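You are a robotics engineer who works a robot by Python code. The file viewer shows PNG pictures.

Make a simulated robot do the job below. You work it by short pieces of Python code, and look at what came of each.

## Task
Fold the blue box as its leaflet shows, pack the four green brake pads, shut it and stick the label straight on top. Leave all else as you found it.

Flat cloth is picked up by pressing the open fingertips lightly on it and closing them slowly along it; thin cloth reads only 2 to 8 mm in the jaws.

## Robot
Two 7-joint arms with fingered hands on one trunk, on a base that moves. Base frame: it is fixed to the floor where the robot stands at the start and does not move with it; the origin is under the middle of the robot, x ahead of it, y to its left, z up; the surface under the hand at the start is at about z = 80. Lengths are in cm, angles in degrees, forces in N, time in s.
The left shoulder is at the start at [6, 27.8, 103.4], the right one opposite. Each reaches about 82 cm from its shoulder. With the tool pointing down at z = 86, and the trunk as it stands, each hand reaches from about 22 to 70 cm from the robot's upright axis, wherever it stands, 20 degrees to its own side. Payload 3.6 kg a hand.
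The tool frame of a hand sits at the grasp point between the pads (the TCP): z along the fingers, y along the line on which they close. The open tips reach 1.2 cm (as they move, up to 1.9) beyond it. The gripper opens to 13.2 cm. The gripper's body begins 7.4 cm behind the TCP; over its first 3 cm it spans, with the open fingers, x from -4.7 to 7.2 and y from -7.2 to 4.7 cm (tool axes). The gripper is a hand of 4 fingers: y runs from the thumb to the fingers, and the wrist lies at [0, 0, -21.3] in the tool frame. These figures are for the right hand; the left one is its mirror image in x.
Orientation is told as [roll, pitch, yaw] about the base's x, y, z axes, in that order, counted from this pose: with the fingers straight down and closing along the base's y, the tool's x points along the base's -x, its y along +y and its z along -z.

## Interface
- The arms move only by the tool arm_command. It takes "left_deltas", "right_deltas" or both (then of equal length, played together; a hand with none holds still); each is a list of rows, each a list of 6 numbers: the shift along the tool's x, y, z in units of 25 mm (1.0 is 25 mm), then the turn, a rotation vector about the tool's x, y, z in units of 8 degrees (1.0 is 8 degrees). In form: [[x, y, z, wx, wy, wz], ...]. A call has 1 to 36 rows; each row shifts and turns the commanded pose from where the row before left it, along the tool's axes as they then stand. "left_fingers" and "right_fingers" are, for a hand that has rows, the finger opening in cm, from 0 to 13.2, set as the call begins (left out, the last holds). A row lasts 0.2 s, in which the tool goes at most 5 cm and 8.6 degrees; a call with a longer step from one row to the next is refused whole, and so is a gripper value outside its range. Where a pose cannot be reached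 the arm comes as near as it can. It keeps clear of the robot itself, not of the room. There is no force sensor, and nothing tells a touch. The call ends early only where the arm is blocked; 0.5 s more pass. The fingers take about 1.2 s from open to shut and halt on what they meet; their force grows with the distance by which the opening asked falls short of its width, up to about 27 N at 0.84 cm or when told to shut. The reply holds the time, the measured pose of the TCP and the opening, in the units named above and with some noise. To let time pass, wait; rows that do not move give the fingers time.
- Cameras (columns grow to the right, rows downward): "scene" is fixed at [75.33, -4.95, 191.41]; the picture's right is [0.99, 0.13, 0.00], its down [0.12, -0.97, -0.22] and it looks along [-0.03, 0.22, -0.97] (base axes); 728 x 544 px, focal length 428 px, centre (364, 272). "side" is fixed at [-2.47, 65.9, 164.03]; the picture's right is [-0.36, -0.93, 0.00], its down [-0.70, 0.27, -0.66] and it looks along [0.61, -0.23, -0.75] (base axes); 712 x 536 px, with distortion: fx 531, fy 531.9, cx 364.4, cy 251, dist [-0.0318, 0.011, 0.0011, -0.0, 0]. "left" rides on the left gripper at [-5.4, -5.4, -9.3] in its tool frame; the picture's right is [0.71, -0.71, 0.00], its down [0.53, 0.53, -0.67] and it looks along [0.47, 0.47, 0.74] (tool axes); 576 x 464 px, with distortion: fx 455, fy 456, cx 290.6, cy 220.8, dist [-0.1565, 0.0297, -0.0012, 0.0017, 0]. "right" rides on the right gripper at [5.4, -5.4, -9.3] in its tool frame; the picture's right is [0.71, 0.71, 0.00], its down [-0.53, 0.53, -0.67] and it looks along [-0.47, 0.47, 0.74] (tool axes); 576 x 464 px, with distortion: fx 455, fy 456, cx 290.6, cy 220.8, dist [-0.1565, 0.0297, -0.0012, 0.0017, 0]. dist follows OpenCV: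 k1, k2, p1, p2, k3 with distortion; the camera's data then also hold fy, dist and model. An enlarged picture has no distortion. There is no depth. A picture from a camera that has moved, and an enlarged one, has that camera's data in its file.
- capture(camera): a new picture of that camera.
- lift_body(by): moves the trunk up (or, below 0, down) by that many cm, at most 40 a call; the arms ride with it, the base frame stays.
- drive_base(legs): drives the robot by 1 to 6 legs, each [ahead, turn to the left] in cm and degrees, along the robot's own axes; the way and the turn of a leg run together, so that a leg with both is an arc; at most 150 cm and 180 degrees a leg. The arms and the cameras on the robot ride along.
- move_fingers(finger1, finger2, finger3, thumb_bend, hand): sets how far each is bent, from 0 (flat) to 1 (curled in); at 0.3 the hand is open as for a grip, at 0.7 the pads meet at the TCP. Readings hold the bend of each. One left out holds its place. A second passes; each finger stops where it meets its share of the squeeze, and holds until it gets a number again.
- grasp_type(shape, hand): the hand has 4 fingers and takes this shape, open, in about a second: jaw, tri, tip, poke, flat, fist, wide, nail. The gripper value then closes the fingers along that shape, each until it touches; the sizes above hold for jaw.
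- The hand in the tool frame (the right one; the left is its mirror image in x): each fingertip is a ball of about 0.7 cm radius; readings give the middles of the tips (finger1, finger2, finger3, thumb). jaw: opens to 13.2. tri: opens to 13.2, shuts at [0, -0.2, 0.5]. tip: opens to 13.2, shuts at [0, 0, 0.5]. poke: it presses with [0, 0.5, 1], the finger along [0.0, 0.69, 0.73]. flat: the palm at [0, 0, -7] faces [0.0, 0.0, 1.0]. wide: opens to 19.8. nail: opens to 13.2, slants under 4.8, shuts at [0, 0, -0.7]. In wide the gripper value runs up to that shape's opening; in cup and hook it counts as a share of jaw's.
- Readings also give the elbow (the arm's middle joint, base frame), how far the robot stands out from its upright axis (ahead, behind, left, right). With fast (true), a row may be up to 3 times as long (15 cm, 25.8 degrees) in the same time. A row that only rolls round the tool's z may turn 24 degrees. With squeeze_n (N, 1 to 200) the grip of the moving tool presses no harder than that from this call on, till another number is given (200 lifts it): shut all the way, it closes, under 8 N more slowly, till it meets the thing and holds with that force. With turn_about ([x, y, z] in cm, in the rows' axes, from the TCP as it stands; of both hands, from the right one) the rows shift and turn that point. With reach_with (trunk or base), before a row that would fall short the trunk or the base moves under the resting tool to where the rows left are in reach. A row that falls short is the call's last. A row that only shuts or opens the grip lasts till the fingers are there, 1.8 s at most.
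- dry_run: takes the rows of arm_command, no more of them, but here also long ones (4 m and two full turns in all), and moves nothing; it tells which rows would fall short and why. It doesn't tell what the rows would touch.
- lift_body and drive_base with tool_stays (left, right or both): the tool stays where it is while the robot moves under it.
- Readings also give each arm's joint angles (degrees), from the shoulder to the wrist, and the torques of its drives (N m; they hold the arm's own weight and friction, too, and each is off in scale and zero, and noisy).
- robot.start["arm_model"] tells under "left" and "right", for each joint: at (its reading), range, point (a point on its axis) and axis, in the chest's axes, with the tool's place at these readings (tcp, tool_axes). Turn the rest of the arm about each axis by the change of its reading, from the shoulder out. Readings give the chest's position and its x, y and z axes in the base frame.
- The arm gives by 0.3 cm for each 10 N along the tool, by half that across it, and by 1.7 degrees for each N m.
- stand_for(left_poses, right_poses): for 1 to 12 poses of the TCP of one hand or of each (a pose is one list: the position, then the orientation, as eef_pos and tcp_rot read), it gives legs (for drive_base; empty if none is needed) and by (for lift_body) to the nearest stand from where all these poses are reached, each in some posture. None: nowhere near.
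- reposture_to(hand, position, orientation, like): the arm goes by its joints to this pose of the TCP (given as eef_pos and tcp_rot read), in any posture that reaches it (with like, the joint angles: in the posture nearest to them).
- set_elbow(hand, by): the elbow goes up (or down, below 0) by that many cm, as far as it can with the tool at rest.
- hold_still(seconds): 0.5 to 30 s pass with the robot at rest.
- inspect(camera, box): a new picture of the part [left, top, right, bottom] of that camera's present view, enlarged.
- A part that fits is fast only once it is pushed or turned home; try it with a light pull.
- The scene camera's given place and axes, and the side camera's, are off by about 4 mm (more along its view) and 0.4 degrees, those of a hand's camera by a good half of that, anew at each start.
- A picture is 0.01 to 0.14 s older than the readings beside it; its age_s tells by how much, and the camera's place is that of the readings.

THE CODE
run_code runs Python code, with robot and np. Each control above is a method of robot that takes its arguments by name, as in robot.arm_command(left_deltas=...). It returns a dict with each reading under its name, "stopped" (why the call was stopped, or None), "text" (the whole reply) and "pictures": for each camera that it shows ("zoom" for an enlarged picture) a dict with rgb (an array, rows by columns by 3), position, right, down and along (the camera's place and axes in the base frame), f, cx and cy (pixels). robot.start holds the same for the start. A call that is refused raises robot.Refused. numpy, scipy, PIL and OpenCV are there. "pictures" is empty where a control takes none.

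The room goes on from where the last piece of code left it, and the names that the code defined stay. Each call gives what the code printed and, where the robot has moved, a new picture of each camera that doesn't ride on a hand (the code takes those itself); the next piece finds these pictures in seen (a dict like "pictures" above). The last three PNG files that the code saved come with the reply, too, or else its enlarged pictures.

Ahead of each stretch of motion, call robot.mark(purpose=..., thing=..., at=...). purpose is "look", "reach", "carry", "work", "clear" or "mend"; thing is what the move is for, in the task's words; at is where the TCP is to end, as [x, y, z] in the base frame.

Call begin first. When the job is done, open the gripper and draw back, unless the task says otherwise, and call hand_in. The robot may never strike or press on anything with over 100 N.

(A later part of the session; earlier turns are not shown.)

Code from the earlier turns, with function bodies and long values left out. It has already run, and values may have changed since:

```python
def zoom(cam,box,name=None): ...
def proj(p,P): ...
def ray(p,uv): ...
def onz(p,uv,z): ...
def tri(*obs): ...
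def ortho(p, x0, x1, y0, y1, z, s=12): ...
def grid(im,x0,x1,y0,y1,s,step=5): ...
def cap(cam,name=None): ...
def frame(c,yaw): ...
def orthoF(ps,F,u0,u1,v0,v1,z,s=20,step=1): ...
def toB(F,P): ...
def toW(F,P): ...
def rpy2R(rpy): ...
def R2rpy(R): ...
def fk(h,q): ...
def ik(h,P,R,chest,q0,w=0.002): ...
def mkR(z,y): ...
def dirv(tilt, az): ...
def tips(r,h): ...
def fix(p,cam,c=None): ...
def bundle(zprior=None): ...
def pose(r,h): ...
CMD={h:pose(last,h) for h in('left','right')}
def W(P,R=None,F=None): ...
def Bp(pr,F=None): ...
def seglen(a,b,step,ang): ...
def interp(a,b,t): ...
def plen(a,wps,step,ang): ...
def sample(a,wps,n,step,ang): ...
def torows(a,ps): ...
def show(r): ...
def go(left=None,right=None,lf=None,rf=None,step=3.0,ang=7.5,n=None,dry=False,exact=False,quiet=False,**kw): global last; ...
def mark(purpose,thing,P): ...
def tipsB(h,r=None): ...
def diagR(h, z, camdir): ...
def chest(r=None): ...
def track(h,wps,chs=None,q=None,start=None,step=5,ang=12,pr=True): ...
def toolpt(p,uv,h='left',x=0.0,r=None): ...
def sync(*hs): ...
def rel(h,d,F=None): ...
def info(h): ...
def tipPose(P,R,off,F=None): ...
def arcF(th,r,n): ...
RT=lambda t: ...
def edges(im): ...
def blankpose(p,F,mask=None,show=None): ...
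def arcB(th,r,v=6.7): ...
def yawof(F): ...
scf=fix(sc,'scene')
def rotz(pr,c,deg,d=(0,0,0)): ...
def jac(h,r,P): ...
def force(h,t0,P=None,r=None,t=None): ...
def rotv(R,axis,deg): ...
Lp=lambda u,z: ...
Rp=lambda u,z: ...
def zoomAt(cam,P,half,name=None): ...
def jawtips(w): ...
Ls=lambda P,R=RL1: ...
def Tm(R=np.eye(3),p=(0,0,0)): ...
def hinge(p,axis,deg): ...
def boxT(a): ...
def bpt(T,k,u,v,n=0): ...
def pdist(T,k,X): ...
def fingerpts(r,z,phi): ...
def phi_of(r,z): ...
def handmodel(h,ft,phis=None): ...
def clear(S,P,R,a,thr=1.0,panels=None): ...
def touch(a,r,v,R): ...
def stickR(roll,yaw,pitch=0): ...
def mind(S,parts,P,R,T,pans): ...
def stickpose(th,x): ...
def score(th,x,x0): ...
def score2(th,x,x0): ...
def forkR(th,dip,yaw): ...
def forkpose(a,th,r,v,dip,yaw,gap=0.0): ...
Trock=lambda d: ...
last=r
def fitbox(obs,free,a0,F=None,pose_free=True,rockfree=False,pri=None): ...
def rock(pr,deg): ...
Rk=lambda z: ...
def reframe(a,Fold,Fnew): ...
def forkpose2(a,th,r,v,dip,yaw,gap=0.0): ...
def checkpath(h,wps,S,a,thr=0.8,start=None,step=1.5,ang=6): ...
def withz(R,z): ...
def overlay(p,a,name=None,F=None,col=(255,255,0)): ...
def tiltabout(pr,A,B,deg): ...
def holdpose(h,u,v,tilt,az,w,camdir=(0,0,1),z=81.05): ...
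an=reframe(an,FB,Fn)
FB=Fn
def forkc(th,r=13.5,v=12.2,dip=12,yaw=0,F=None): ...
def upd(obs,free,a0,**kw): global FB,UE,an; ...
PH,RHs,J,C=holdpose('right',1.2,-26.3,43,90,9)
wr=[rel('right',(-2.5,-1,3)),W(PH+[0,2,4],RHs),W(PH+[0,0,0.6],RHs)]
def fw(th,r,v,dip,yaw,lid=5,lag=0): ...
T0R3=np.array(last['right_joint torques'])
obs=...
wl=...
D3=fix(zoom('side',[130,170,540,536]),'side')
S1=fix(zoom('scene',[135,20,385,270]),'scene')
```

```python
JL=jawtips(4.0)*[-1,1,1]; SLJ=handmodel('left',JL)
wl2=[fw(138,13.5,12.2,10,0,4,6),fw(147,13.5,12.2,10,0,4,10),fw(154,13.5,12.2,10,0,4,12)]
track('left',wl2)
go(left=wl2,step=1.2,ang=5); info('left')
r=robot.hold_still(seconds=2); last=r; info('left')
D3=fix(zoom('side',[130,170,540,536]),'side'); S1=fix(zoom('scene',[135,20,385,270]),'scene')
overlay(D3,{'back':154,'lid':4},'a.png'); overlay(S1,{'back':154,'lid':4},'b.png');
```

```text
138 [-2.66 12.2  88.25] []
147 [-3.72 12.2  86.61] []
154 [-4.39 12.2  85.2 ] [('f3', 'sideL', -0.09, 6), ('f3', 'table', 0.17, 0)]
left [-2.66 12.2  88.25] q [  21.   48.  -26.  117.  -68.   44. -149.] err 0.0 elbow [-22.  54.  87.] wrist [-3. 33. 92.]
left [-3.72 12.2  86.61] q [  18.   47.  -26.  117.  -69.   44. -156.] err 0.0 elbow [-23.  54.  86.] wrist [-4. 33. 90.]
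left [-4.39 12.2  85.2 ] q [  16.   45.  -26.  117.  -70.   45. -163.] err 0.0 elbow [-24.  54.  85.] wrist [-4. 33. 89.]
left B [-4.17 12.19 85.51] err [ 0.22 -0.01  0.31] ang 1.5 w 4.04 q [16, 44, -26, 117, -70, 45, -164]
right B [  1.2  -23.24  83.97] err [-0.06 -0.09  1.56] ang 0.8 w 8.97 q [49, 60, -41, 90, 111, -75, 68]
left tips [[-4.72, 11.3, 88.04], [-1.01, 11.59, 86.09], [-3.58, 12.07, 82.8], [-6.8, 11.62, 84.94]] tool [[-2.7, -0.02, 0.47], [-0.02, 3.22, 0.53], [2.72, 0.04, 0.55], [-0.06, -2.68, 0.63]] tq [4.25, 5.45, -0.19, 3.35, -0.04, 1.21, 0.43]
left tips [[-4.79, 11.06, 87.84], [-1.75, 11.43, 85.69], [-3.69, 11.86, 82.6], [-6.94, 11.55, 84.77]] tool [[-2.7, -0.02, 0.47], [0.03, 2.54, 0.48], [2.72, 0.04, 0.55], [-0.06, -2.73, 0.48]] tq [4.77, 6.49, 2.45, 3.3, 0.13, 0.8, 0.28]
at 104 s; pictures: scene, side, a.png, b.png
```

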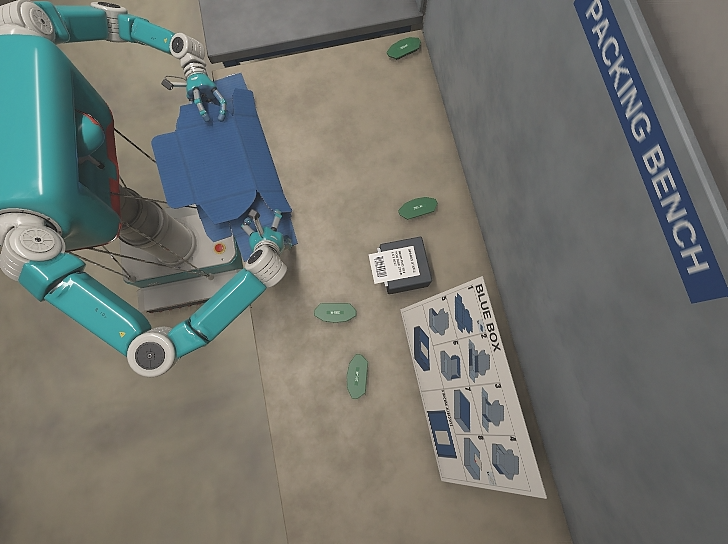

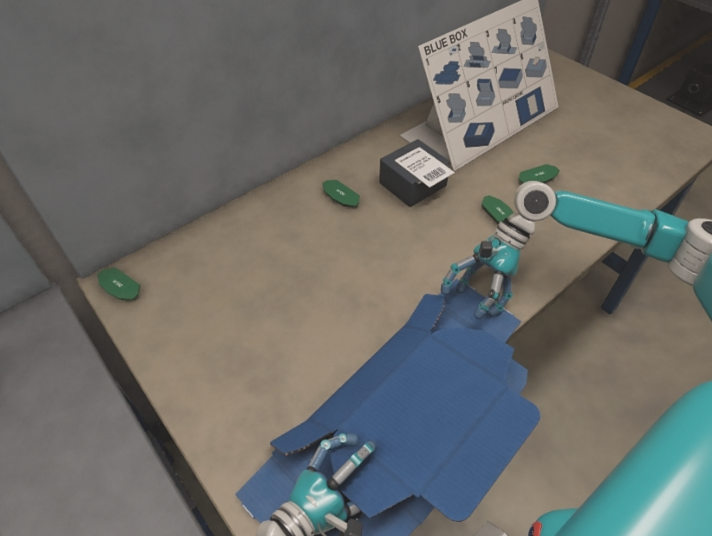

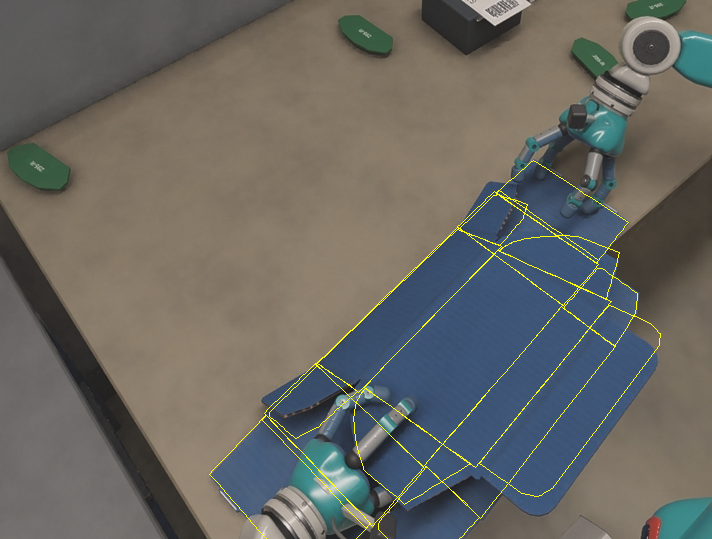

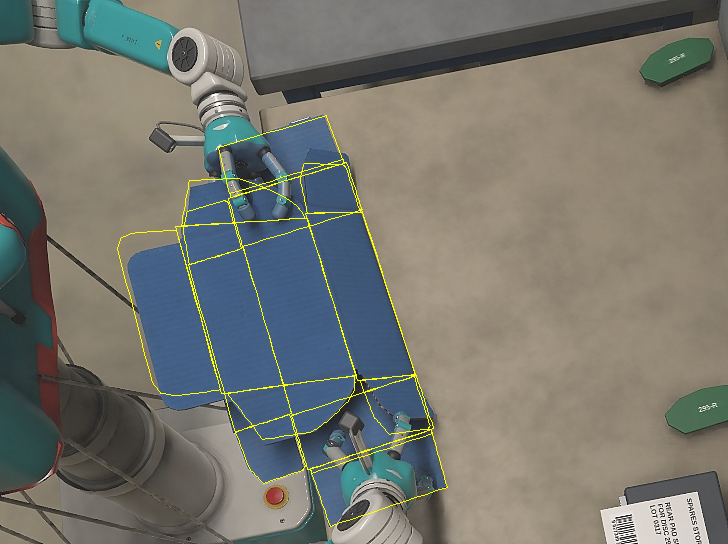

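```python
D3=fix(zoom('side',[220,270,560,536],'a.png'),'side'); S1=fix(zoom('scene',[145,60,315,270],'b.png'),'scene'); pl=cap('left','c.png')
print(force('left',np.array([8.0,6.16,5.98,3.17,0.34,-0.05,0.1])))
```

```text
[-3.1 -2.2 -4.3]
at 104 s; pictures: a.png, b.png, c.png
```

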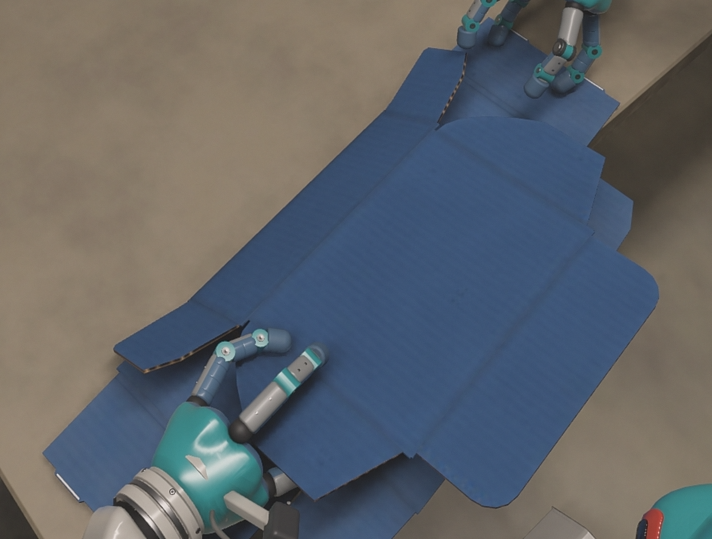

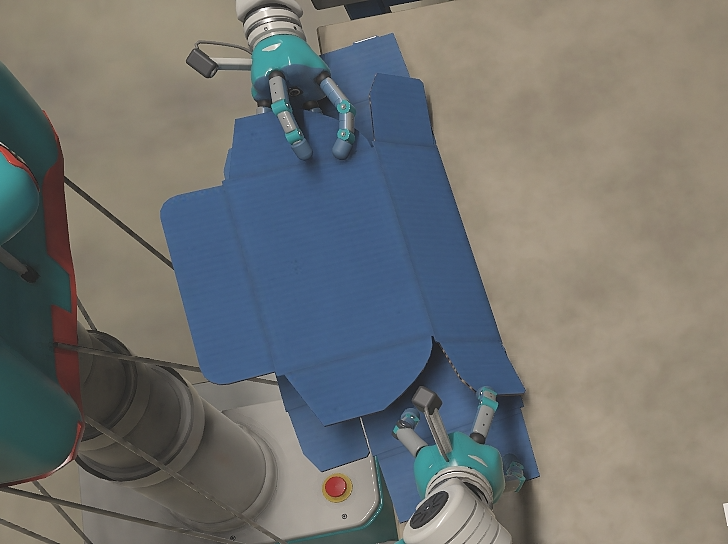

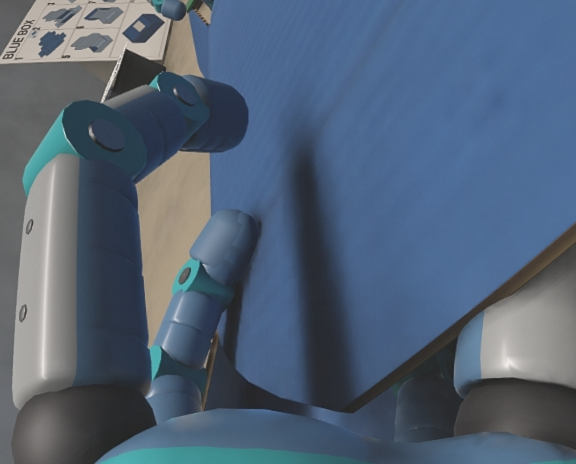

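```python
obs=[(D3,'wingR',28.35,-17.9,(605,158)),(D3,'lid',31.4,-11.43,(593,235)),(D3,'lid',31.4,11.43,(412,458)),(D3,'wingL',28.35,17.9,(316,499)),(D3,'ebL',13.8,19.8,(146,371)),(D3,'ebR',13.8,-19.8,(465,53)),(D3,'back',15.62,-12.2,(436,128)),(D3,'back',15.62,12.2,(247,320)),(D3,'inL',7.48,27.8,(43,453)),(D3,'inR',-7.48,-27.8,(619,102)),
(S1,'wingR',28.35,-17.9,(324,425)),(S1,'lid',31.4,-11.43,(274,374)),(S1,'lid',31.4,11.43,(222,181)),(S1,'wingL',28.35,17.9,(235,118)),(S1,'ebL',13.8,19.8,(376,73)),(S1,'back',15.62,-12.2,(433,337)),(S1,'back',15.62,12.2,(372,146)),(S1,'inL',7.48,27.8,(393,34)),(S1,'inR',7.48,-27.8,(539,477))]
upd(obs,['back','lid','wingL','wingR','ebL','ebR'],{'back':150,'lid':10,'ebL':-20,'ebR':-20})
```

```text
pose [-0.27  0.03  0.17] rock 0.0 {'back': np.float64(143.6), 'lid': np.float64(28.4), 'wingL': np.float64(-6.5), 'wingR': np.float64(-1.7), 'ebL': np.float64(-16.6), 'ebR': np.float64(-18.1)} res [0.06 0.26 0.06 0.14 0.06 0.02 0.4  0.7  0.11 0.25 0.05 0.35 0.04 0.04 0.04 0.65 0.45 0.03 0.11]
in table frame [-17.38  -2.83   0.  ] yaw 7.0 edge [array([ -7.02, -22.48,   0.  ]), array([-3.84,  3.32,  0.  ]), array([-0.66, 29.13,  0.  ])] robot [-43.11   7.07   0.  ]
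at 104 s; pictures: none, as the robot has not moved
```

```python
def forka(a,r=13.5,v=12.2,dip=12,yaw=0):
    T=boxT(a); return W(bpt(T,'lid',8.1+r,v,0),forkR(a['back']+a.get('lid',0),dip,yaw))
go(left=[fw(140,13.5,12.2,10,0,8,6),fw(120,13.5,12.2,11,0,8,0)],step=1.8,ang=6,quiet=True)
go(left=[forka({'back':100,'lid':6},dip=11),forka({'back':85,'lid':4},dip=10,yaw=3),forka({'back':72,'lid':3},14,dip=8,yaw=6)],lf=8.5,step=1.8,ang=6); info('left')
D3=fix(zoom('side',[130,170,540,536],'a.png'),'side'); S1=fix(zoom('scene',[155,20,405,270],'b.png'),'scene'); pl=cap('left','c.png')
```

```text
140 [-3.04 12.2  87.63] []
120 [-0.   12.2  90.84] []
left B [12.01 12.07 93.42] err [-0.09 -0.13 -0.12] ang 0.2 w 8.62 q [42, 48, -33, 92, -52, 44, -96]
right B [  1.43 -23.24  83.99] err [-0.04 -0.06  1.58] ang 0.6 w 8.98 q [49, 60, -41, 90, 111, -75, 68]
left tips [[16.28, 11.7, 95.8], [14.43, 12.42, 89.12], [7.84, 11.47, 90.97], [9.77, 10.69, 97.54]] tool [[-4.88, -0.02, 0.49], [0.03, 4.92, 0.49], [4.85, -0.03, 0.49], [-0.07, -4.86, 0.57]] tq [10.69, 6.87, 7.56, 3.5, 0.32, -0.25, 0.1]
at 108 s; pictures: scene, side, a.png, b.png, c.png
```

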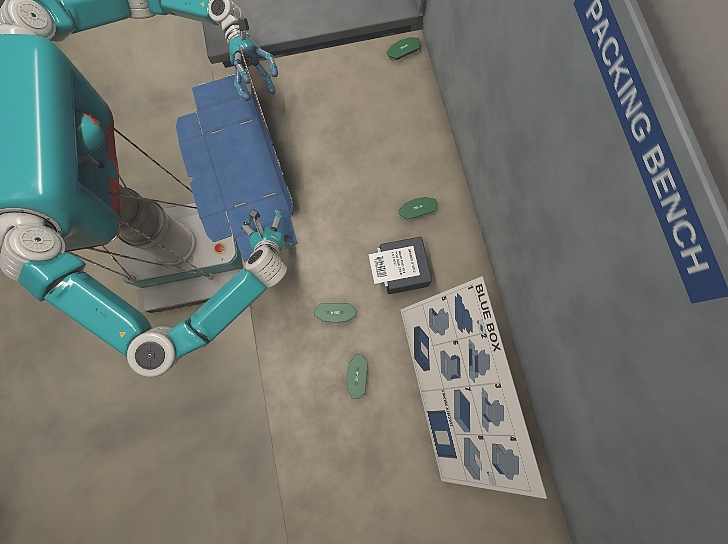

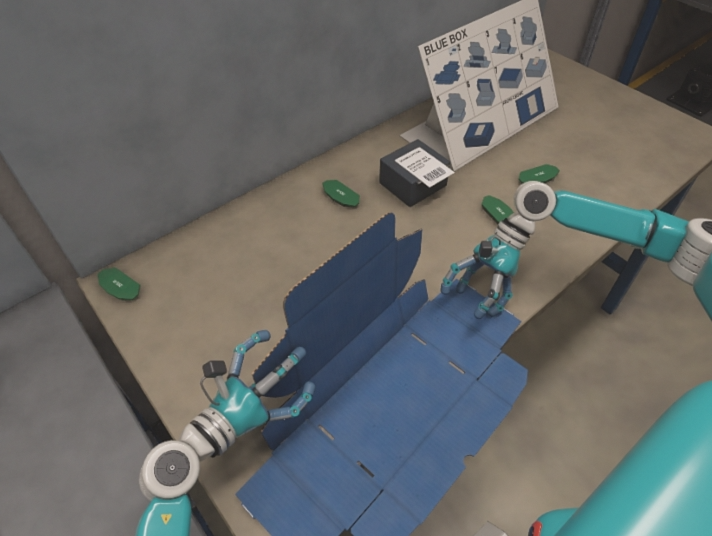

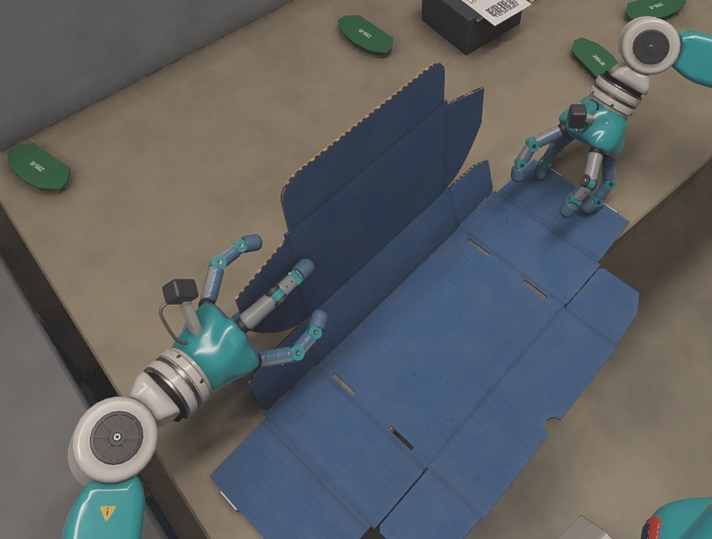

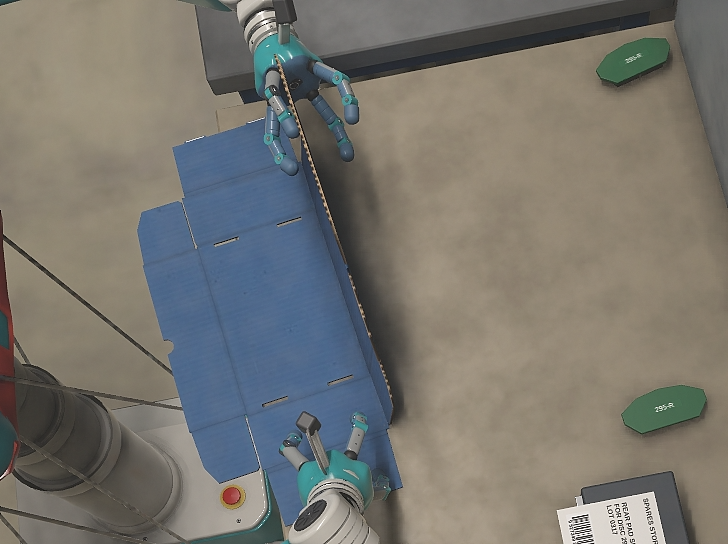

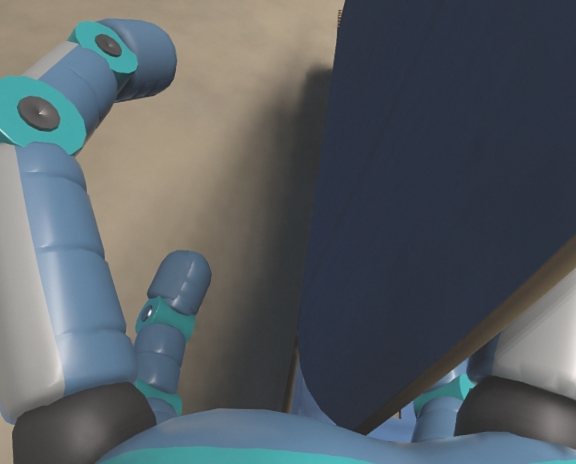

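```python
obs=[(D3,'wingR',28.35,-17.9,(483,87)),(D3,'lid',31.4,-11.43,(445,100)),(D3,'lid',31.4,11.43,(287,235)),(D3,'wingL',28.35,17.9,(235,301)),(D3,'ebR',13.8,-19.8,(487,161)),(D3,'back',15.62,-12.2,(447,188)),(D3,'ebL',13.8,19.8,(249,385)),
(D3,'base',4.28,11.87,(344,383)),(D3,'base',-4.28,11.87,(401,437)),(D3,'inL',7.48,27.8,(210,475)),(D3,'base',4.28,-11.87,(479,246)),(D3,'base',-4.28,-11.87,(534,288)),
(S1,'inL',-7.48,27.8,(173,147)),(S1,'base',-4.28,-11.87,(275,401)),(S1,'base',4.28,-11.87,(341,380)),(S1,'base',4.28,11.87,(289,222)),(S1,'base',-4.28,11.87,(226,242)),(S1,'inR',7.48,-27.8,(402,488))]
upd(obs,['back','lid','wingL','wingR','ebL','ebR'],{'back':80,'lid':10})
SL=handmodel('left',last['left_fingertips']); print(clear(SL,*Bp(pose(last,'left')),an,0.7))
```

```text
pose [ 0.11 -0.01  0.05] rock 0.0 {'back': np.float64(74.2), 'lid': np.float64(13.8), 'wingL': np.float64(0.4), 'wingR': np.float64(-0.2), 'ebL': np.float64(-0.5), 'ebR': np.float64(-1.8)} res [0.13 0.12 0.18 0.21 0.02 0.18 0.1  0.13 0.09 0.09 0.19 0.12 0.11 0.14 0.09 0.09 0.13 0.17]
in table frame [-17.27  -2.83   0.  ] yaw 7.1 edge [array([ -7.15, -22.47,   0.  ]), array([-3.95,  3.34,  0.  ]), array([-0.75, 29.14,  0.  ])] robot [-43.22   7.12   0.  ]
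[('th', 'lid', 0.04, 15), ('th', 'wingL', 0.09, 14), ('palm', 'wingL', 0.68, 11)]
at 108 s; pictures: none, as the robot has not moved
```

```python
def legR(h,z,d,i):
    # tool z along z, finger i (0..3) standing out toward d
    z=np.array(z,float);z/=np.linalg.norm(z); d=np.array(d,float); d=d-z*(d@z); d/=np.linalg.norm(d)
    sx=1 if h=='right' else -1
    if i in(0,2): x=d*sx*(1 if i==0 else -1); y=np.cross(z,x)
    else: y=d*(1 if i==1 else -1); x=np.cross(y,z)
    return np.stack([x,y,z],1)
JO=jawtips(13.2)*[-1,1,1]; SO=handmodel('left',JO)
A0={'back':78,'lid':15}
def frontpose(th,psi,r=5.6,v=10.3,gap=0,dip=0,i=0):
    a=dict(A0,front=th); T=boxT(a); tip=bpt(T,'front',-8.1-r,v,-0.88-gap)
    d=(np.cos(np.radians(psi)),0,-np.sin(np.radians(psi)))
    R=legR('left',(0,-np.cos(np.radians(dip)),-np.sin(np.radians(dip))),d,i); return tip-R@JO[i],R,a
PHc,RHc,J,C=holdpose('right',3.2,0,38,90,5); SRc=handmodel('right',jawtips(5))
def handgap(S1_,p1,S2_,p2):
    A=np.vstack(list(S1_.values())); B=np.vstack(list(S2_.values()))
    return float((np.linalg.norm((A[:,:3]@p1[1].T+p1[0])[:,None]-(B[:,:3]@p2[1].T+p2[0])[None],axis=-1)-A[:,3:4]-B[:,3][None]).min())
FPS=[(0,-10),(20,10),(40,30),(60,50),(80,68),(100,84),(120,95),(135,102),(147,106)]
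for th,psi in FPS:
    P,R,a=frontpose(th,psi); a.update(efL=-max(0,th-120)*0.7,efR=-max(0,th-120)*0.7)
    print(th,P,clear(SO,P,R,a,0.6),'R:',[c for c in clear(SRc,PHc,RHc,a,0.7) if c[1] not in('base','table')],round(handgap(SO,(P,R),SRc,(PHc,RHc)),1))
sync('left'); P0,Rf0,_=frontpose(0,-10,gap=1.2); Pc,Rc=Bp(CMD['left'])
wl=[W(Pc-Rc[:,2]*10,Rc),W((-8,23.5,93),interp((Pc,Rc),(P0,Rf0),0.6)[1]),W((P0[0],23,87),Rf0),W((P0[0],22,P0[2]),Rf0),W(P0,Rf0)]
checkpath('left',wl,SO,dict(an),0.5)
wf=[W(*frontpose(th,psi)[:2]) for th,psi in FPS]
track('left',wl+wf); go(left=wl+wf,dry=True);
```

```text
0 [-20.87  10.8   77.99] [('f1', 'front', -0.03, 14), ('f1', 'efL', 0.02, 11)] R: [('wrist', 'lid', -0.11, 0), ('wrist', 'wingR', -0.11, 0)] 15.3
20 [-20.83  10.8   82.48] [('f1', 'front', -0.03, 14), ('f1', 'efL', 0.02, 11)] R: [('wrist', 'lid', -0.11, 0), ('wrist', 'wingR', -0.11, 0)] 14.8
40 [-19.26  10.8   86.7 ] [('f1', 'front', -0.03, 14), ('f1', 'efL', 0.02, 11)] R: [('wrist', 'lid', -0.11, 0), ('wrist', 'wingR', -0.11, 0)] 13.9
60 [-16.34  10.8   90.12] [('f1', 'front', -0.03, 14), ('f1', 'efL', 0.02, 11)] R: [('wrist', 'lid', -0.11, 0), ('wrist', 'wingR', -0.11, 0)] 12.6
80 [-12.67  10.8   92.24] [('f1', 'front', -0.03, 14), ('f1', 'efL', 0.04, 11)] R: [('wrist', 'lid', -0.11, 0), ('wrist', 'wingR', -0.11, 0)] 9.8
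100 [-8.76 10.8  93.04] [('f1', 'front', -0.02, 14), ('f1', 'efL', 0.07, 11)] R: [('wrist', 'lid', -0.11, 0), ('wrist', 'wingR', -0.11, 0)] 7.3
120 [-5.43 10.8  92.67] [('f1', 'front', -0.01, 14), ('f1', 'efL', 0.13, 11)] R: [('wrist', 'lid', -0.11, 0), ('wrist', 'wingR', -0.11, 0)] 6.9
135 [-3.25 10.8  91.83] [('f1', 'front', 0.01, 14), ('f1', 'efL', 0.17, 11)] R: [('wrist', 'lid', -0.11, 0), ('wrist', 'wingR', -0.11, 0)] 7.4
147 [-1.88 10.8  90.92] [('f1', 'front', 0.02, 14), ('f1', 'efL', -0.01, 6)] R: [('f3', 'front', 0.6, 6), ('wrist', 'lid', -0.11, 0), ('wrist', 'wingR', -0.11, 0)] 6.4
left [10.87 21.93 94.78] q [  34.   57.  -22.   93.  -44.   55. -102.] err 0.0 elbow [-17.  56.  94.] wrist [ 9. 43. 98.]
left [-8.  23.5 93. ] q [ -3.  66.  -7. 127. -36.  45. -99.] err 0.0 elbow [-32.  63.  94.] wrist [-9. 45. 94.]
left [-20.87  23.    87.  ] q [ -28.   60.   -9.  136.  -39.   47. -111.] err 0.0 elbow [-43.  62.  93.] wrist [-21.  44.  87.]
left [-20.87  22.    76.79] q [ -23.   50.  -21.  119.  -45.   54. -122.] err 0.0 elbow [-43.  59.  88.] wrist [-21.  43.  77.]
left [-20.87  10.8   76.79] q [ -11.   41.  -38.  122.  -61.   38. -110.] err 0.0 elbow [-39.  54.  83.] wrist [-21.  32.  77.]
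left [-20.87  10.8   77.99] q [ -10.   42.  -38.  124.  -62.   36. -108.] err 0.0 elbow [-38.  55.  83.] wrist [-21.  32.  78.]
left [-20.83  10.8   82.48] q [ -4.  50. -43. 133. -60.  26. -82.] err 0.0 elbow [-35.  57.  86.] wrist [-21.  32.  82.]
left [-19.26  10.8   86.7 ] q [  6.  58. -48. 139. -53.  16. -60.] err 0.0 elbow [-29.  59.  89.] wrist [-19.  32.  87.]
left [-16.34  10.8   90.12] q [ 17.  64. -49. 140. -41.  12. -41.] err 0.0 elbow [-25.  60.  92.] wrist [-16.  32.  90.]
left [-12.67  10.8   92.24] q [ 25.  66. -49. 137. -30.  13. -27.] err 0.0 elbow [-22.  60.  94.] wrist [-13.  32.  92.]
left [-8.76 10.8  93.04] q [ 31.  66. -50. 131. -20.  17. -15.] err 0.0 elbow [-19.  59.  96.] wrist [-9. 32. 93.]
left [-5.43 10.8  92.67] q [ 35.  65. -52. 124. -15.  21.  -8.] err 0.0 elbow [-18.  58.  96.] wrist [-5. 32. 93.]
left [-3.25 10.8  91.83] q [ 38.  64. -54. 119. -12.  24.  -3.] err 0.0 elbow [-17.  57.  96.] wrist [-3. 32. 92.]
left [-1.88 10.8  90.92] q [ 39.  62. -55. 115. -11.  26.  -1.] err 0.0 elbow [-16.  57.  96.] wrist [-2. 32. 91.]
38 rows; every row is in reach
left fingertips at the last pose, as now bent (base frame): [[26.0, 54.8, 86.4], [22.9, 53.3, 92.4], [28.4, 56.0, 95.8], [31.4, 57.4, 89.7]]
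at 108 s; pictures: scene, side
```

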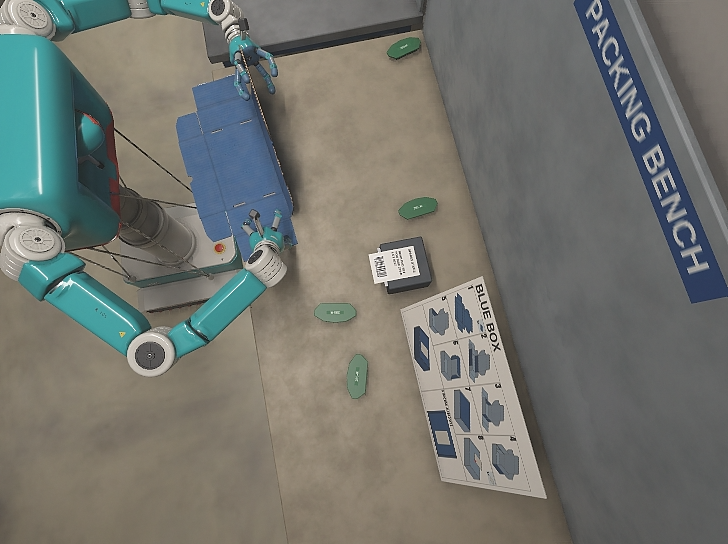

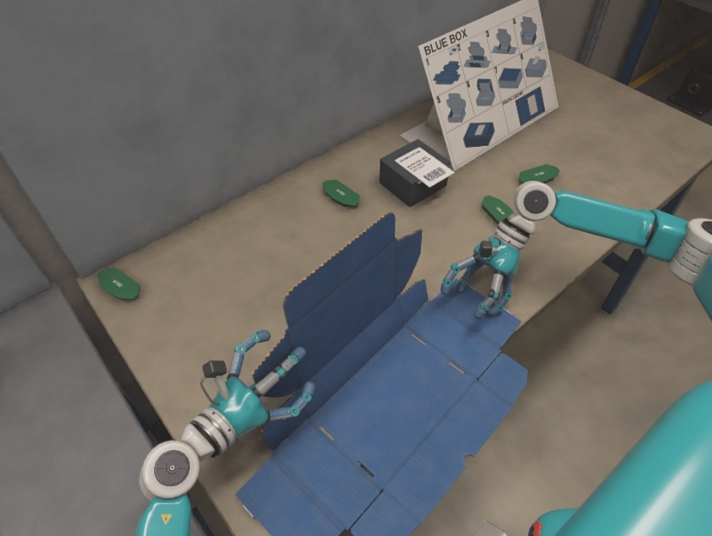

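```python
for z in(85,90,95,100,105):
    a=onz(scf,(139.6,242.4),z); b=onz(scf,(112.3,379.7),z); print(z,a,b,(a[1]+b[1])/2)
S2=fix(zoom('scene',[40,60,260,290],'a.png'),'scene')
for z in(85,90,95,100): print(z,[toB(FB,onz(scf,uv,z)) for uv in[(110,116),(117,228)]])
```

```text
85 [12.97 19.51 85.  ] [ 14.65 -14.76  85.  ] 2.377183645697924
90 [15.91 18.36 90.  ] [ 17.51 -14.28  90.  ] 2.04066811960147
95 [18.85 17.21 95.  ] [ 20.37 -13.81  95.  ] 1.7041525935050181
100 [ 21.78  16.06 100.  ] [ 23.22 -13.33 100.  ] 1.3676370674085643
105 [ 24.72  14.91 105.  ] [ 26.08 -12.85 105.  ] 1.0311215413121104
85 [array([-30.17,  22.87,  85.  ]), array([-35.17,  -9.76,  85.  ])]
90 [array([-28.07,  18.7 ,  90.  ]), array([-32.83, -12.37,  90.  ])]
95 [array([-25.96,  14.54,  95.  ]), array([-30.49, -14.98,  95.  ])]
100 [array([-23.86,  10.38, 100.  ]), array([-28.15, -17.6 , 100.  ])]
at 108 s; pictures: a.png
```

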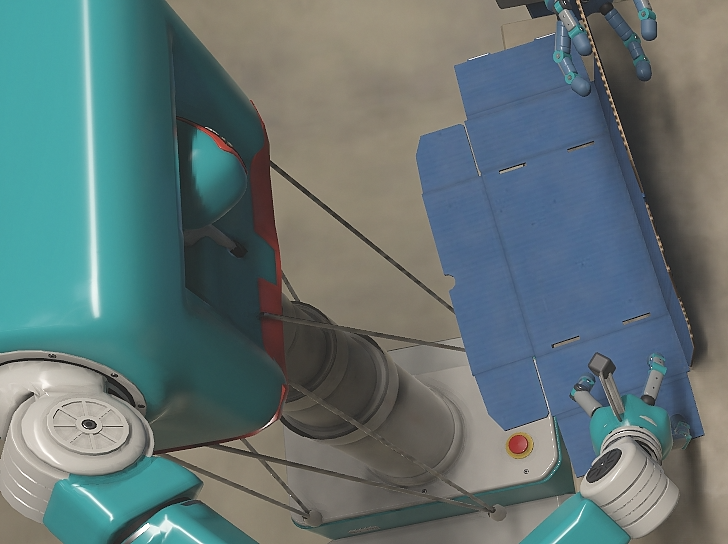

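```python
JO=jawtips(10.5)*[-1,1,1]; SO=handmodel('left',JO)
PHc,RHc,J,C=holdpose('right',3.0,0,38,80,5)
FPS=[(0,-12),(20,8),(40,28),(60,47),(80,65),(100,81),(120,93),(135,101),(147,106)]
for th,psi in FPS:
    P,R,a=frontpose(th,psi,5.9); a.update(efL=-max(0,th-120)*0.7,efR=-max(0,th-120)*0.7)
    print(th,P,clear(SO,P,R,a,0.7),'R:',[c for c in clear(SRc,PHc,RHc,a,0.7) if c[1] not in('base','table')],round(handgap(SO,(P,R),SRc,(PHc,RHc)),1))
P0,Rf0,_=frontpose(0,-12,5.9,gap=1.0)
wl=[W(Pc-Rc[:,2]*10,Rc),W((-8,23.5,93),interp((Pc,Rc),(P0,Rf0),0.6)[1]),W((P0[0],23,86),Rf0),W((P0[0],22,P0[2]),Rf0),W(P0,Rf0)]
checkpath('left',wl,SO,dict(an),0.5)
wr=[rel('right',(0,0,4.5)),W(PHc+[0,-3,3],RHc),W(PHc+[0,0,0.6],RHc)]
checkpath('right',wr[1:],SRc,A0,0.5,start=wr[0]); track('right',wr)
mark('clear','blue box back wall',wl[0][0])
go(left=wl[:1],lf=10.5,step=2.5,quiet=True)
mark('reach','blue box front wall',wl[-1][0])
go(left=wl[1:4],right=wr,rf=5,step=3); sync(); info('left'); info('right'); T0R3=np.array(last['right_joint torques'])
D3=fix(zoom('side',[130,170,540,536],'a.png'),'side'); S1=fix(zoom('scene',[135,20,385,270],'b.png'),'scene'); pl=cap('left','c.png')
```

```text
0 [-19.8   10.8   78.02] [('f1', 'front', -0.05, 14), ('f1', 'efL', -0.09, 6)] R: [] 15.8
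20 [-19.82  10.8   82.15] [('f1', 'front', -0.05, 14), ('f1', 'efL', -0.09, 6)] R: [] 15.3
40 [-18.42  10.8   86.03] [('f1', 'front', -0.05, 14), ('f1', 'efL', -0.09, 6)] R: [] 14.1
60 [-15.86  10.8   89.14] [('f1', 'front', -0.05, 14), ('f1', 'efL', -0.1, 6)] R: [] 12.6
80 [-12.5   10.8   91.16] [('f1', 'front', -0.05, 14), ('f1', 'efL', -0.1, 6)] R: [] 10.1
100 [-8.87 10.8  91.95] [('f1', 'front', -0.05, 14), ('f1', 'efL', -0.12, 6)] R: [] 7.8
120 [-5.6 10.8 91.6] [('f1', 'front', -0.05, 14), ('f1', 'efL', -0.14, 6)] R: [] 6.7
135 [-3.42 10.8  90.75] [('f1', 'front', -0.05, 14), ('f1', 'efL', -0.7, 6), ('palm', 'efL', 0.48, 8)] R: [] 6.6
147 [-2.   10.8  89.78] [('f1', 'front', -0.05, 14), ('f1', 'efL', -0.92, 7), ('palm', 'efL', 0.09, 7), ('cam', 'sideL', 0.31, 0), ('cam', 'brL', 0.06, 0), ('cam', 'inL', -0.05, 0), ('cam', 'table', 0.21, 0)] R: [('f3', 'front', -0.2, 5)] 6.4
right [  1.33 -23.17  86.91] q [ 51.  61. -40.  90. 113. -77.  70.] err 0.0 elbow [-26. -47. 100.] wrist [  1. -38. 102.]
right [ 3.25 -1.56 85.83] q [ 65.  39. -54.  97.  88. -65. 110.] err 0.0 elbow [-17. -37.  99.] wrist [  1. -14. 103.]
right [ 3.25  1.44 83.43] q [ 65.  34. -57.  95.  84. -63. 112.] err 0.0 elbow [-16. -35.  97.] wrist [  1. -11. 100.]
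left B [-19.64  22.23  77.02] err [0.16 0.23 0.  ] ang 0.1 w 10.44 q [-21, 51, -22, 119, -43, 54, -123]
right B [ 3.05  1.52 83.45] err [-0.21  0.08  0.02] ang 0.3 w 5.09 q [65, 35, -58, 96, 84, -62, 113]
left tips [[-13.84, 21.75, 78.23], [-18.43, 21.74, 71.26], [-25.4, 21.66, 75.73], [-20.91, 21.66, 82.82]] tool [[-5.93, 0.02, 0.47], [0.01, 5.89, 0.49], [5.9, 0.06, 0.57], [0.03, -5.94, 0.57]] tq [0.89, 7.25, 4.3, 5.31, 0.44, 0.29, 0.08]
right tips [[5.66, 3.16, 84.45], [5.0, -0.3, 81.69], [0.64, 0.57, 81.72], [1.17, 3.93, 84.5]] tool [[3.21, 0.02, 0.48], [0.03, 3.16, 0.49], [-3.06, -0.04, 0.54], [-0.02, -3.2, 0.43]] tq [12.13, 3.28, 4.57, 3.81, 0.23, 0.46, -0.04]
at 113 s; pictures: scene, side, a.png, b.png, c.png
```

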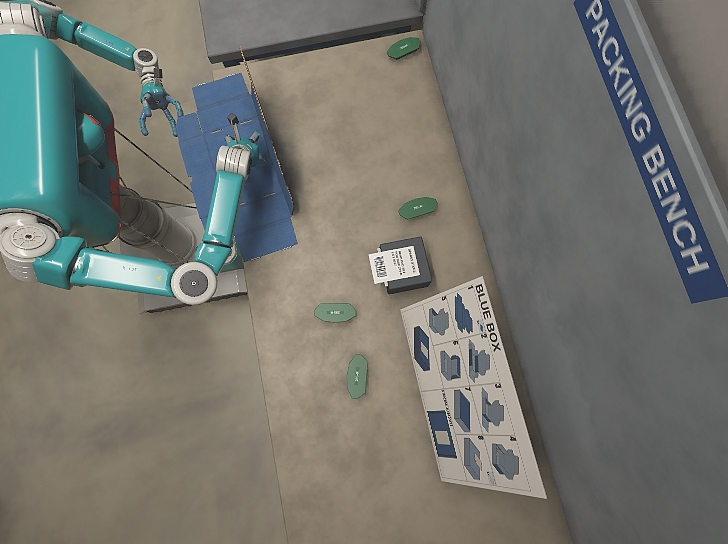

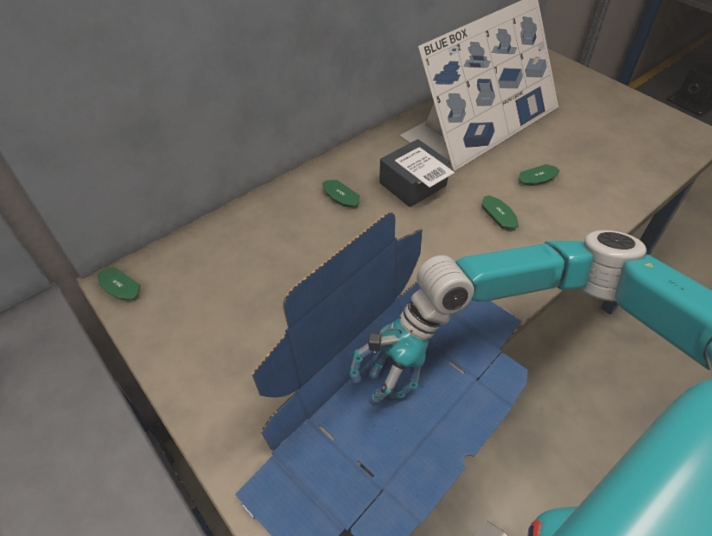

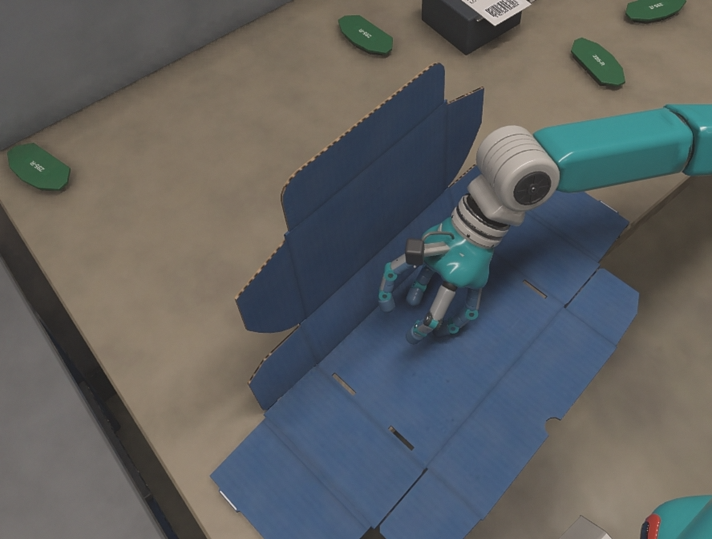

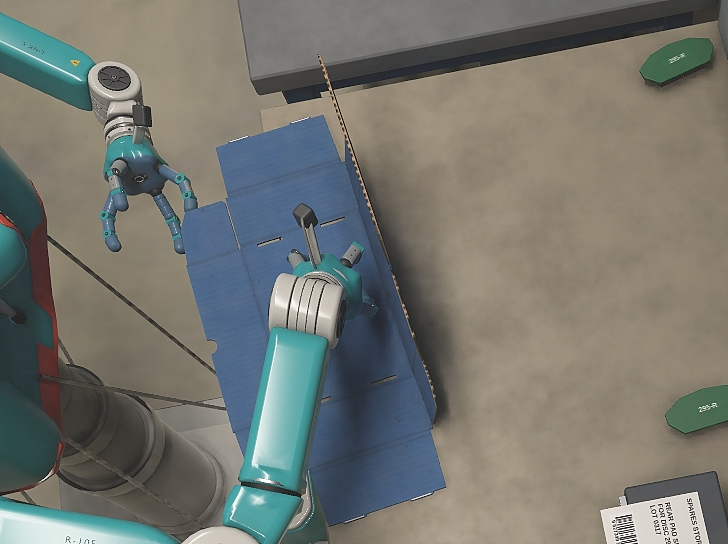

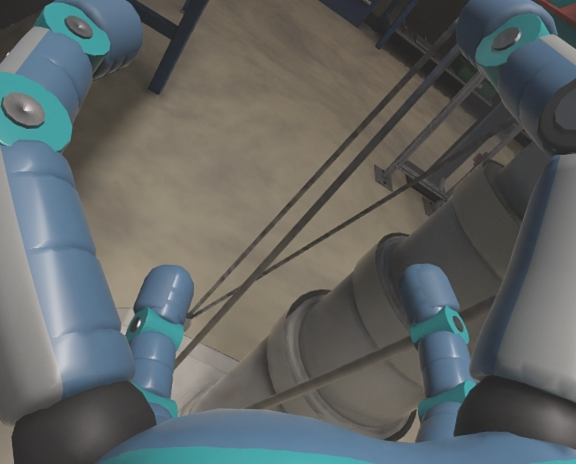

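```python
A0={'back':74,'lid':14}
PHc,RHc,J,C=holdpose('right',3.7,0,38,86,5)
FPS=[(0,-15,0),(20,5,0),(40,25,0),(60,44,2),(80,62,6),(100,78,11),(120,90,17),(135,96,22),(147,100,26)]
for th,psi,dip in FPS:
    P,R,a=frontpose(th,psi,5.9,10.0,dip=dip); a.update(efL=-max(0,th-120)*0.7,efR=-max(0,th-120)*0.7)
    print(th,P,clear(SO,P,R,a,0.7),'R:',[c for c in clear(SRc,PHc,RHc,a,0.9) if c[1] not in('base','table')],round(handgap(SO,(P,R),SRc,(PHc,RHc)),1))
wf=[W(*frontpose(th,psi,5.9,10.0,dip=dip)[:2]) for th,psi,dip in FPS]
w0=W(*frontpose(0,-14,5.9,10.0,gap=0.9)[:2])
track('left',[w0]+wf); go(left=[w0]+wf,dry=True);
```

```text
0 [-19.73  10.5   77.72] [('f1', 'front', -0.05, 14), ('f1', 'efL', -0.1, 6)] R: [('f2', 'back', 0.87, 6)] 16.0
20 [-19.85  10.5   81.84] [('f1', 'front', -0.05, 14), ('f1', 'efL', -0.1, 6)] R: [('f2', 'back', 0.87, 6)] 15.5
40 [-18.56  10.5   85.75] [('f1', 'front', -0.05, 14), ('f1', 'efL', -0.1, 6)] R: [('f2', 'back', 0.87, 6)] 14.5
60 [-16.08  10.36  88.93] [('f1', 'front', -0.08, 11), ('f1', 'efL', -0.19, 6)] R: [('f2', 'back', 0.87, 6)] 13.0
80 [-12.79   9.95  91.04] [('f1', 'front', -0.08, 11), ('f1', 'efL', -0.2, 6)] R: [('f2', 'back', 0.87, 6)] 10.2
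100 [-9.2   9.38 91.88] [('f1', 'front', -0.03, 14), ('f1', 'efL', 0.02, 10)] R: [('f2', 'back', 0.87, 6)] 7.2
120 [-5.91  8.74 91.5 ] [('f1', 'front', 0.02, 14), ('f1', 'efL', 0.29, 10)] R: [('f2', 'back', 0.87, 6)] 5.2
135 [-3.88  8.26 90.57] [('f1', 'front', 0.03, 15), ('f1', 'efL', 0.53, 11)] R: [('f2', 'back', 0.87, 6)] 4.7
147 [-2.49  7.9  89.53] [('f1', 'front', 0.03, 15)] R: [('f2', 'back', 0.87, 6), ('f3', 'front', 0.83, 6)] 3.6
left [-19.75  10.5   76.92] q [  -9.   41.  -39.  121.  -60.   37. -114.] err 0.0 elbow [-37.  54.  83.] wrist [-20.  32.  77.]
left [-19.73  10.5   77.72] q [  -8.   41.  -39.  123.  -61.   36. -113.] err 0.0 elbow [-37.  54.  83.] wrist [-20.  32.  78.]
left [-19.85  10.5   81.84] q [ -3.  49. -44. 131. -58.  26. -89.] err 0.0 elbow [-34.  57.  85.] wrist [-20.  32.  82.]
left [-18.56  10.5   85.75] q [  7.  57. -49. 137. -52.  17. -67.] err 0.0 elbow [-29.  59.  88.] wrist [-19.  32.  86.]
left [-16.08  10.36  88.93] q [ 21.  64. -55. 140. -41.  10. -48.] err 0.0 elbow [-23.  60.  93.] wrist [-16.  32.  90.]
left [-12.79   9.95  91.04] q [ 37.  69. -62. 139. -29.   6. -32.] err 0.0 elbow [-18.  59.  98.] wrist [-13.  31.  93.]
left [-9.2   9.38 91.88] q [ 53.  72. -71. 136. -19.   5. -17.] err 0.0 elbow [-14.  58. 103.] wrist [-9. 30. 96.]
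left [-5.91  8.74 91.5 ] q [ 69.  71. -83. 130. -11.   6.  -6.] err 0.0 elbow [-12.  56. 107.] wrist [-6. 29. 98.]
left [-3.88  8.26 90.57] q [ 79.  69. -93. 126.  -8.   6.   1.] err 0.0 elbow [-10.  54. 110.] wrist [-4. 28. 99.]
left [-2.49  7.9  89.53] q [ 86.  67. -99. 123.  -6.   7.   6.] err 0.0 elbow [ -9.  52. 112.] wrist [-2. 27. 99.]
21 rows; every row is in reach
left fingertips at the last pose, as now bent (base frame): [[25.7, 54.1, 84.3], [22.9, 49.3, 90.5], [30.0, 50.6, 94.7], [32.9, 55.3, 88.4]]
at 113 s; pictures: scene, side
```

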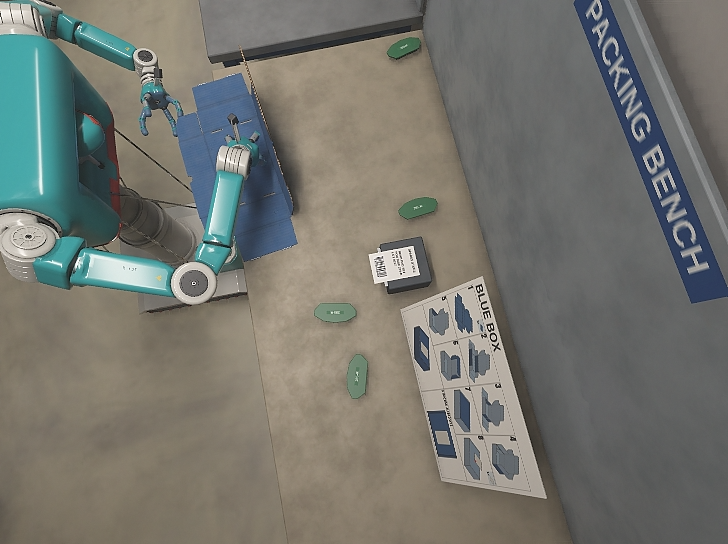

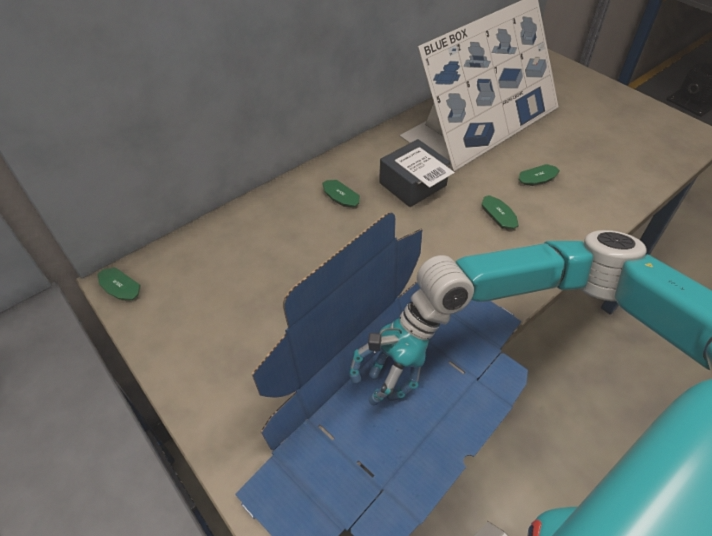

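```python
go(left=[w0],right=[W(PHc+[0,0,0.3],RHc),W(PHc+[0,0,-1.25],RHc)],step=2,quiet=True); print(force('right',T0R3,tips(last,'right')[1:3].mean(0)))
T0L=np.array(last['left_joint torques'])
mark('work','blue box front wall',wf[-1][0])
go(left=wf[:4],step=1.5,ang=7); info('left'); info('right')
D3=fix(zoom('side',[130,170,540,536]),'side'); S1=fix(zoom('scene',[135,20,385,270]),'scene')
overlay(D3,dict(A0,front=60),'a.png'); overlay(S1,dict(A0,front=60),'b.png');
```

```text
[  0.62   1.27 -15.37]
left B [-16.44  10.29  88.97] err [-0.36 -0.07  0.04] ang 0.9 w 10.53 q [20, 64, -54, 141, -45, 9, -44]
right B [ 3.98  1.42 82.91] err [ 0.18 -0.04  1.33] ang 0.6 w 4.99 q [66, 33, -58, 90, 89, -63, 101]
left tips [[-12.03, 10.06, 84.6], [-20.6, 9.96, 84.78], [-20.66, 9.56, 93.06], [-12.27, 9.56, 93.18]] tool [[-6.2, -0.02, 0.4], [0.01, 5.89, 0.49], [5.9, 0.06, 0.57], [0.03, -5.94, 0.57]] tq [7.1, 5.95, 7.9, 5.12, 0.02, -0.61, -0.32]
right tips [[6.4, 3.33, 83.95], [6.04, -0.04, 81.25], [1.93, 0.31, 81.31], [1.84, 3.62, 83.93]] tool [[3.21, 0.02, 0.48], [0.05, 2.98, 0.52], [-2.79, -0.02, 0.47], [-0.02, -3.2, 0.43]] tq [4.13, 2.03, -3.8, 1.53, -0.19, -1.72, -0.09]
at 117 s; pictures: scene, side, a.png, b.png
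```

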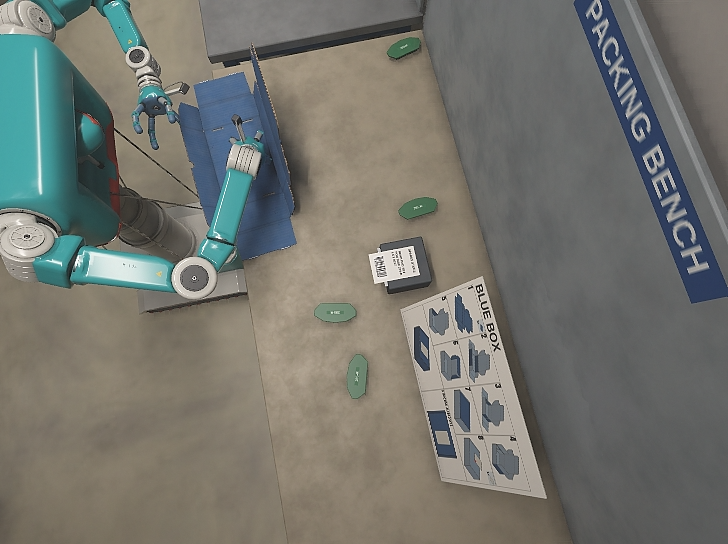

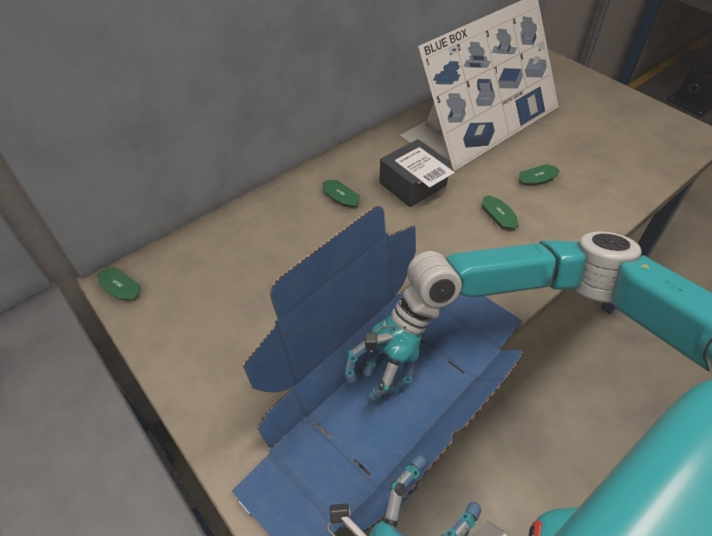

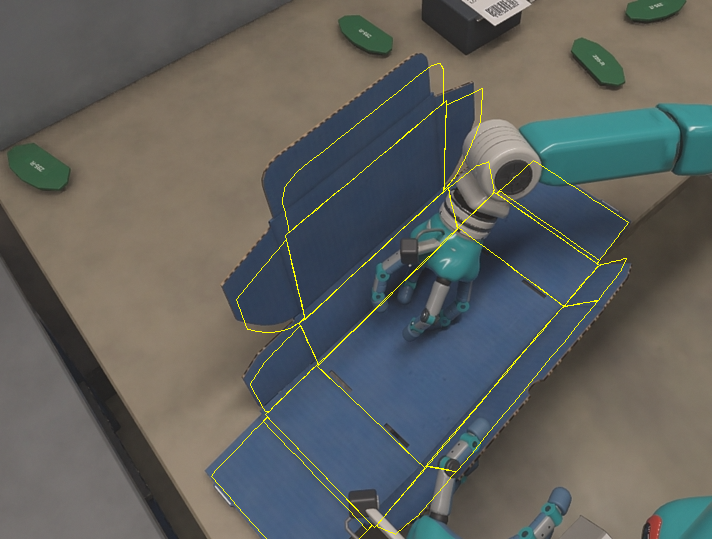

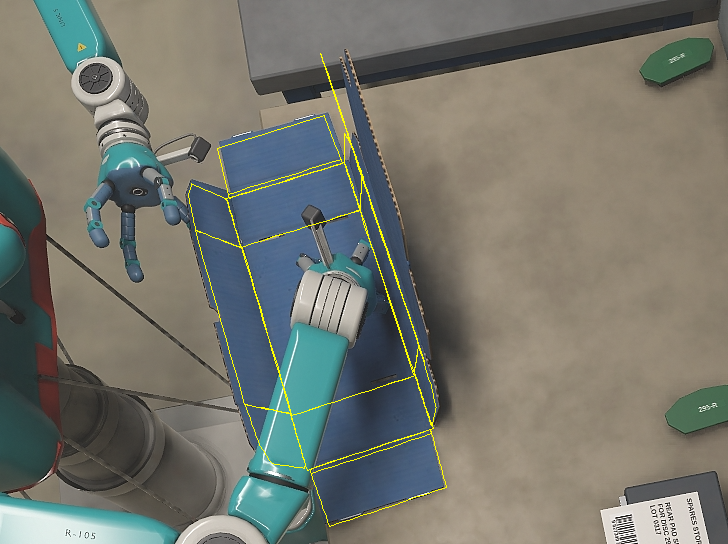

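```python
import inspect as _i
print(FPS)
p1=zoom('side',[130,170,540,536],'s1.png')
p2=zoom('scene',[135,20,385,270],'s2.png')
```

```text
[(0, -15, 0), (20, 5, 0), (40, 25, 0), (60, 44, 2), (80, 62, 6), (100, 78, 11), (120, 90, 17), (135, 96, 22), (147, 100, 26)]
at 117 s; pictures: s1.png, s2.png
```

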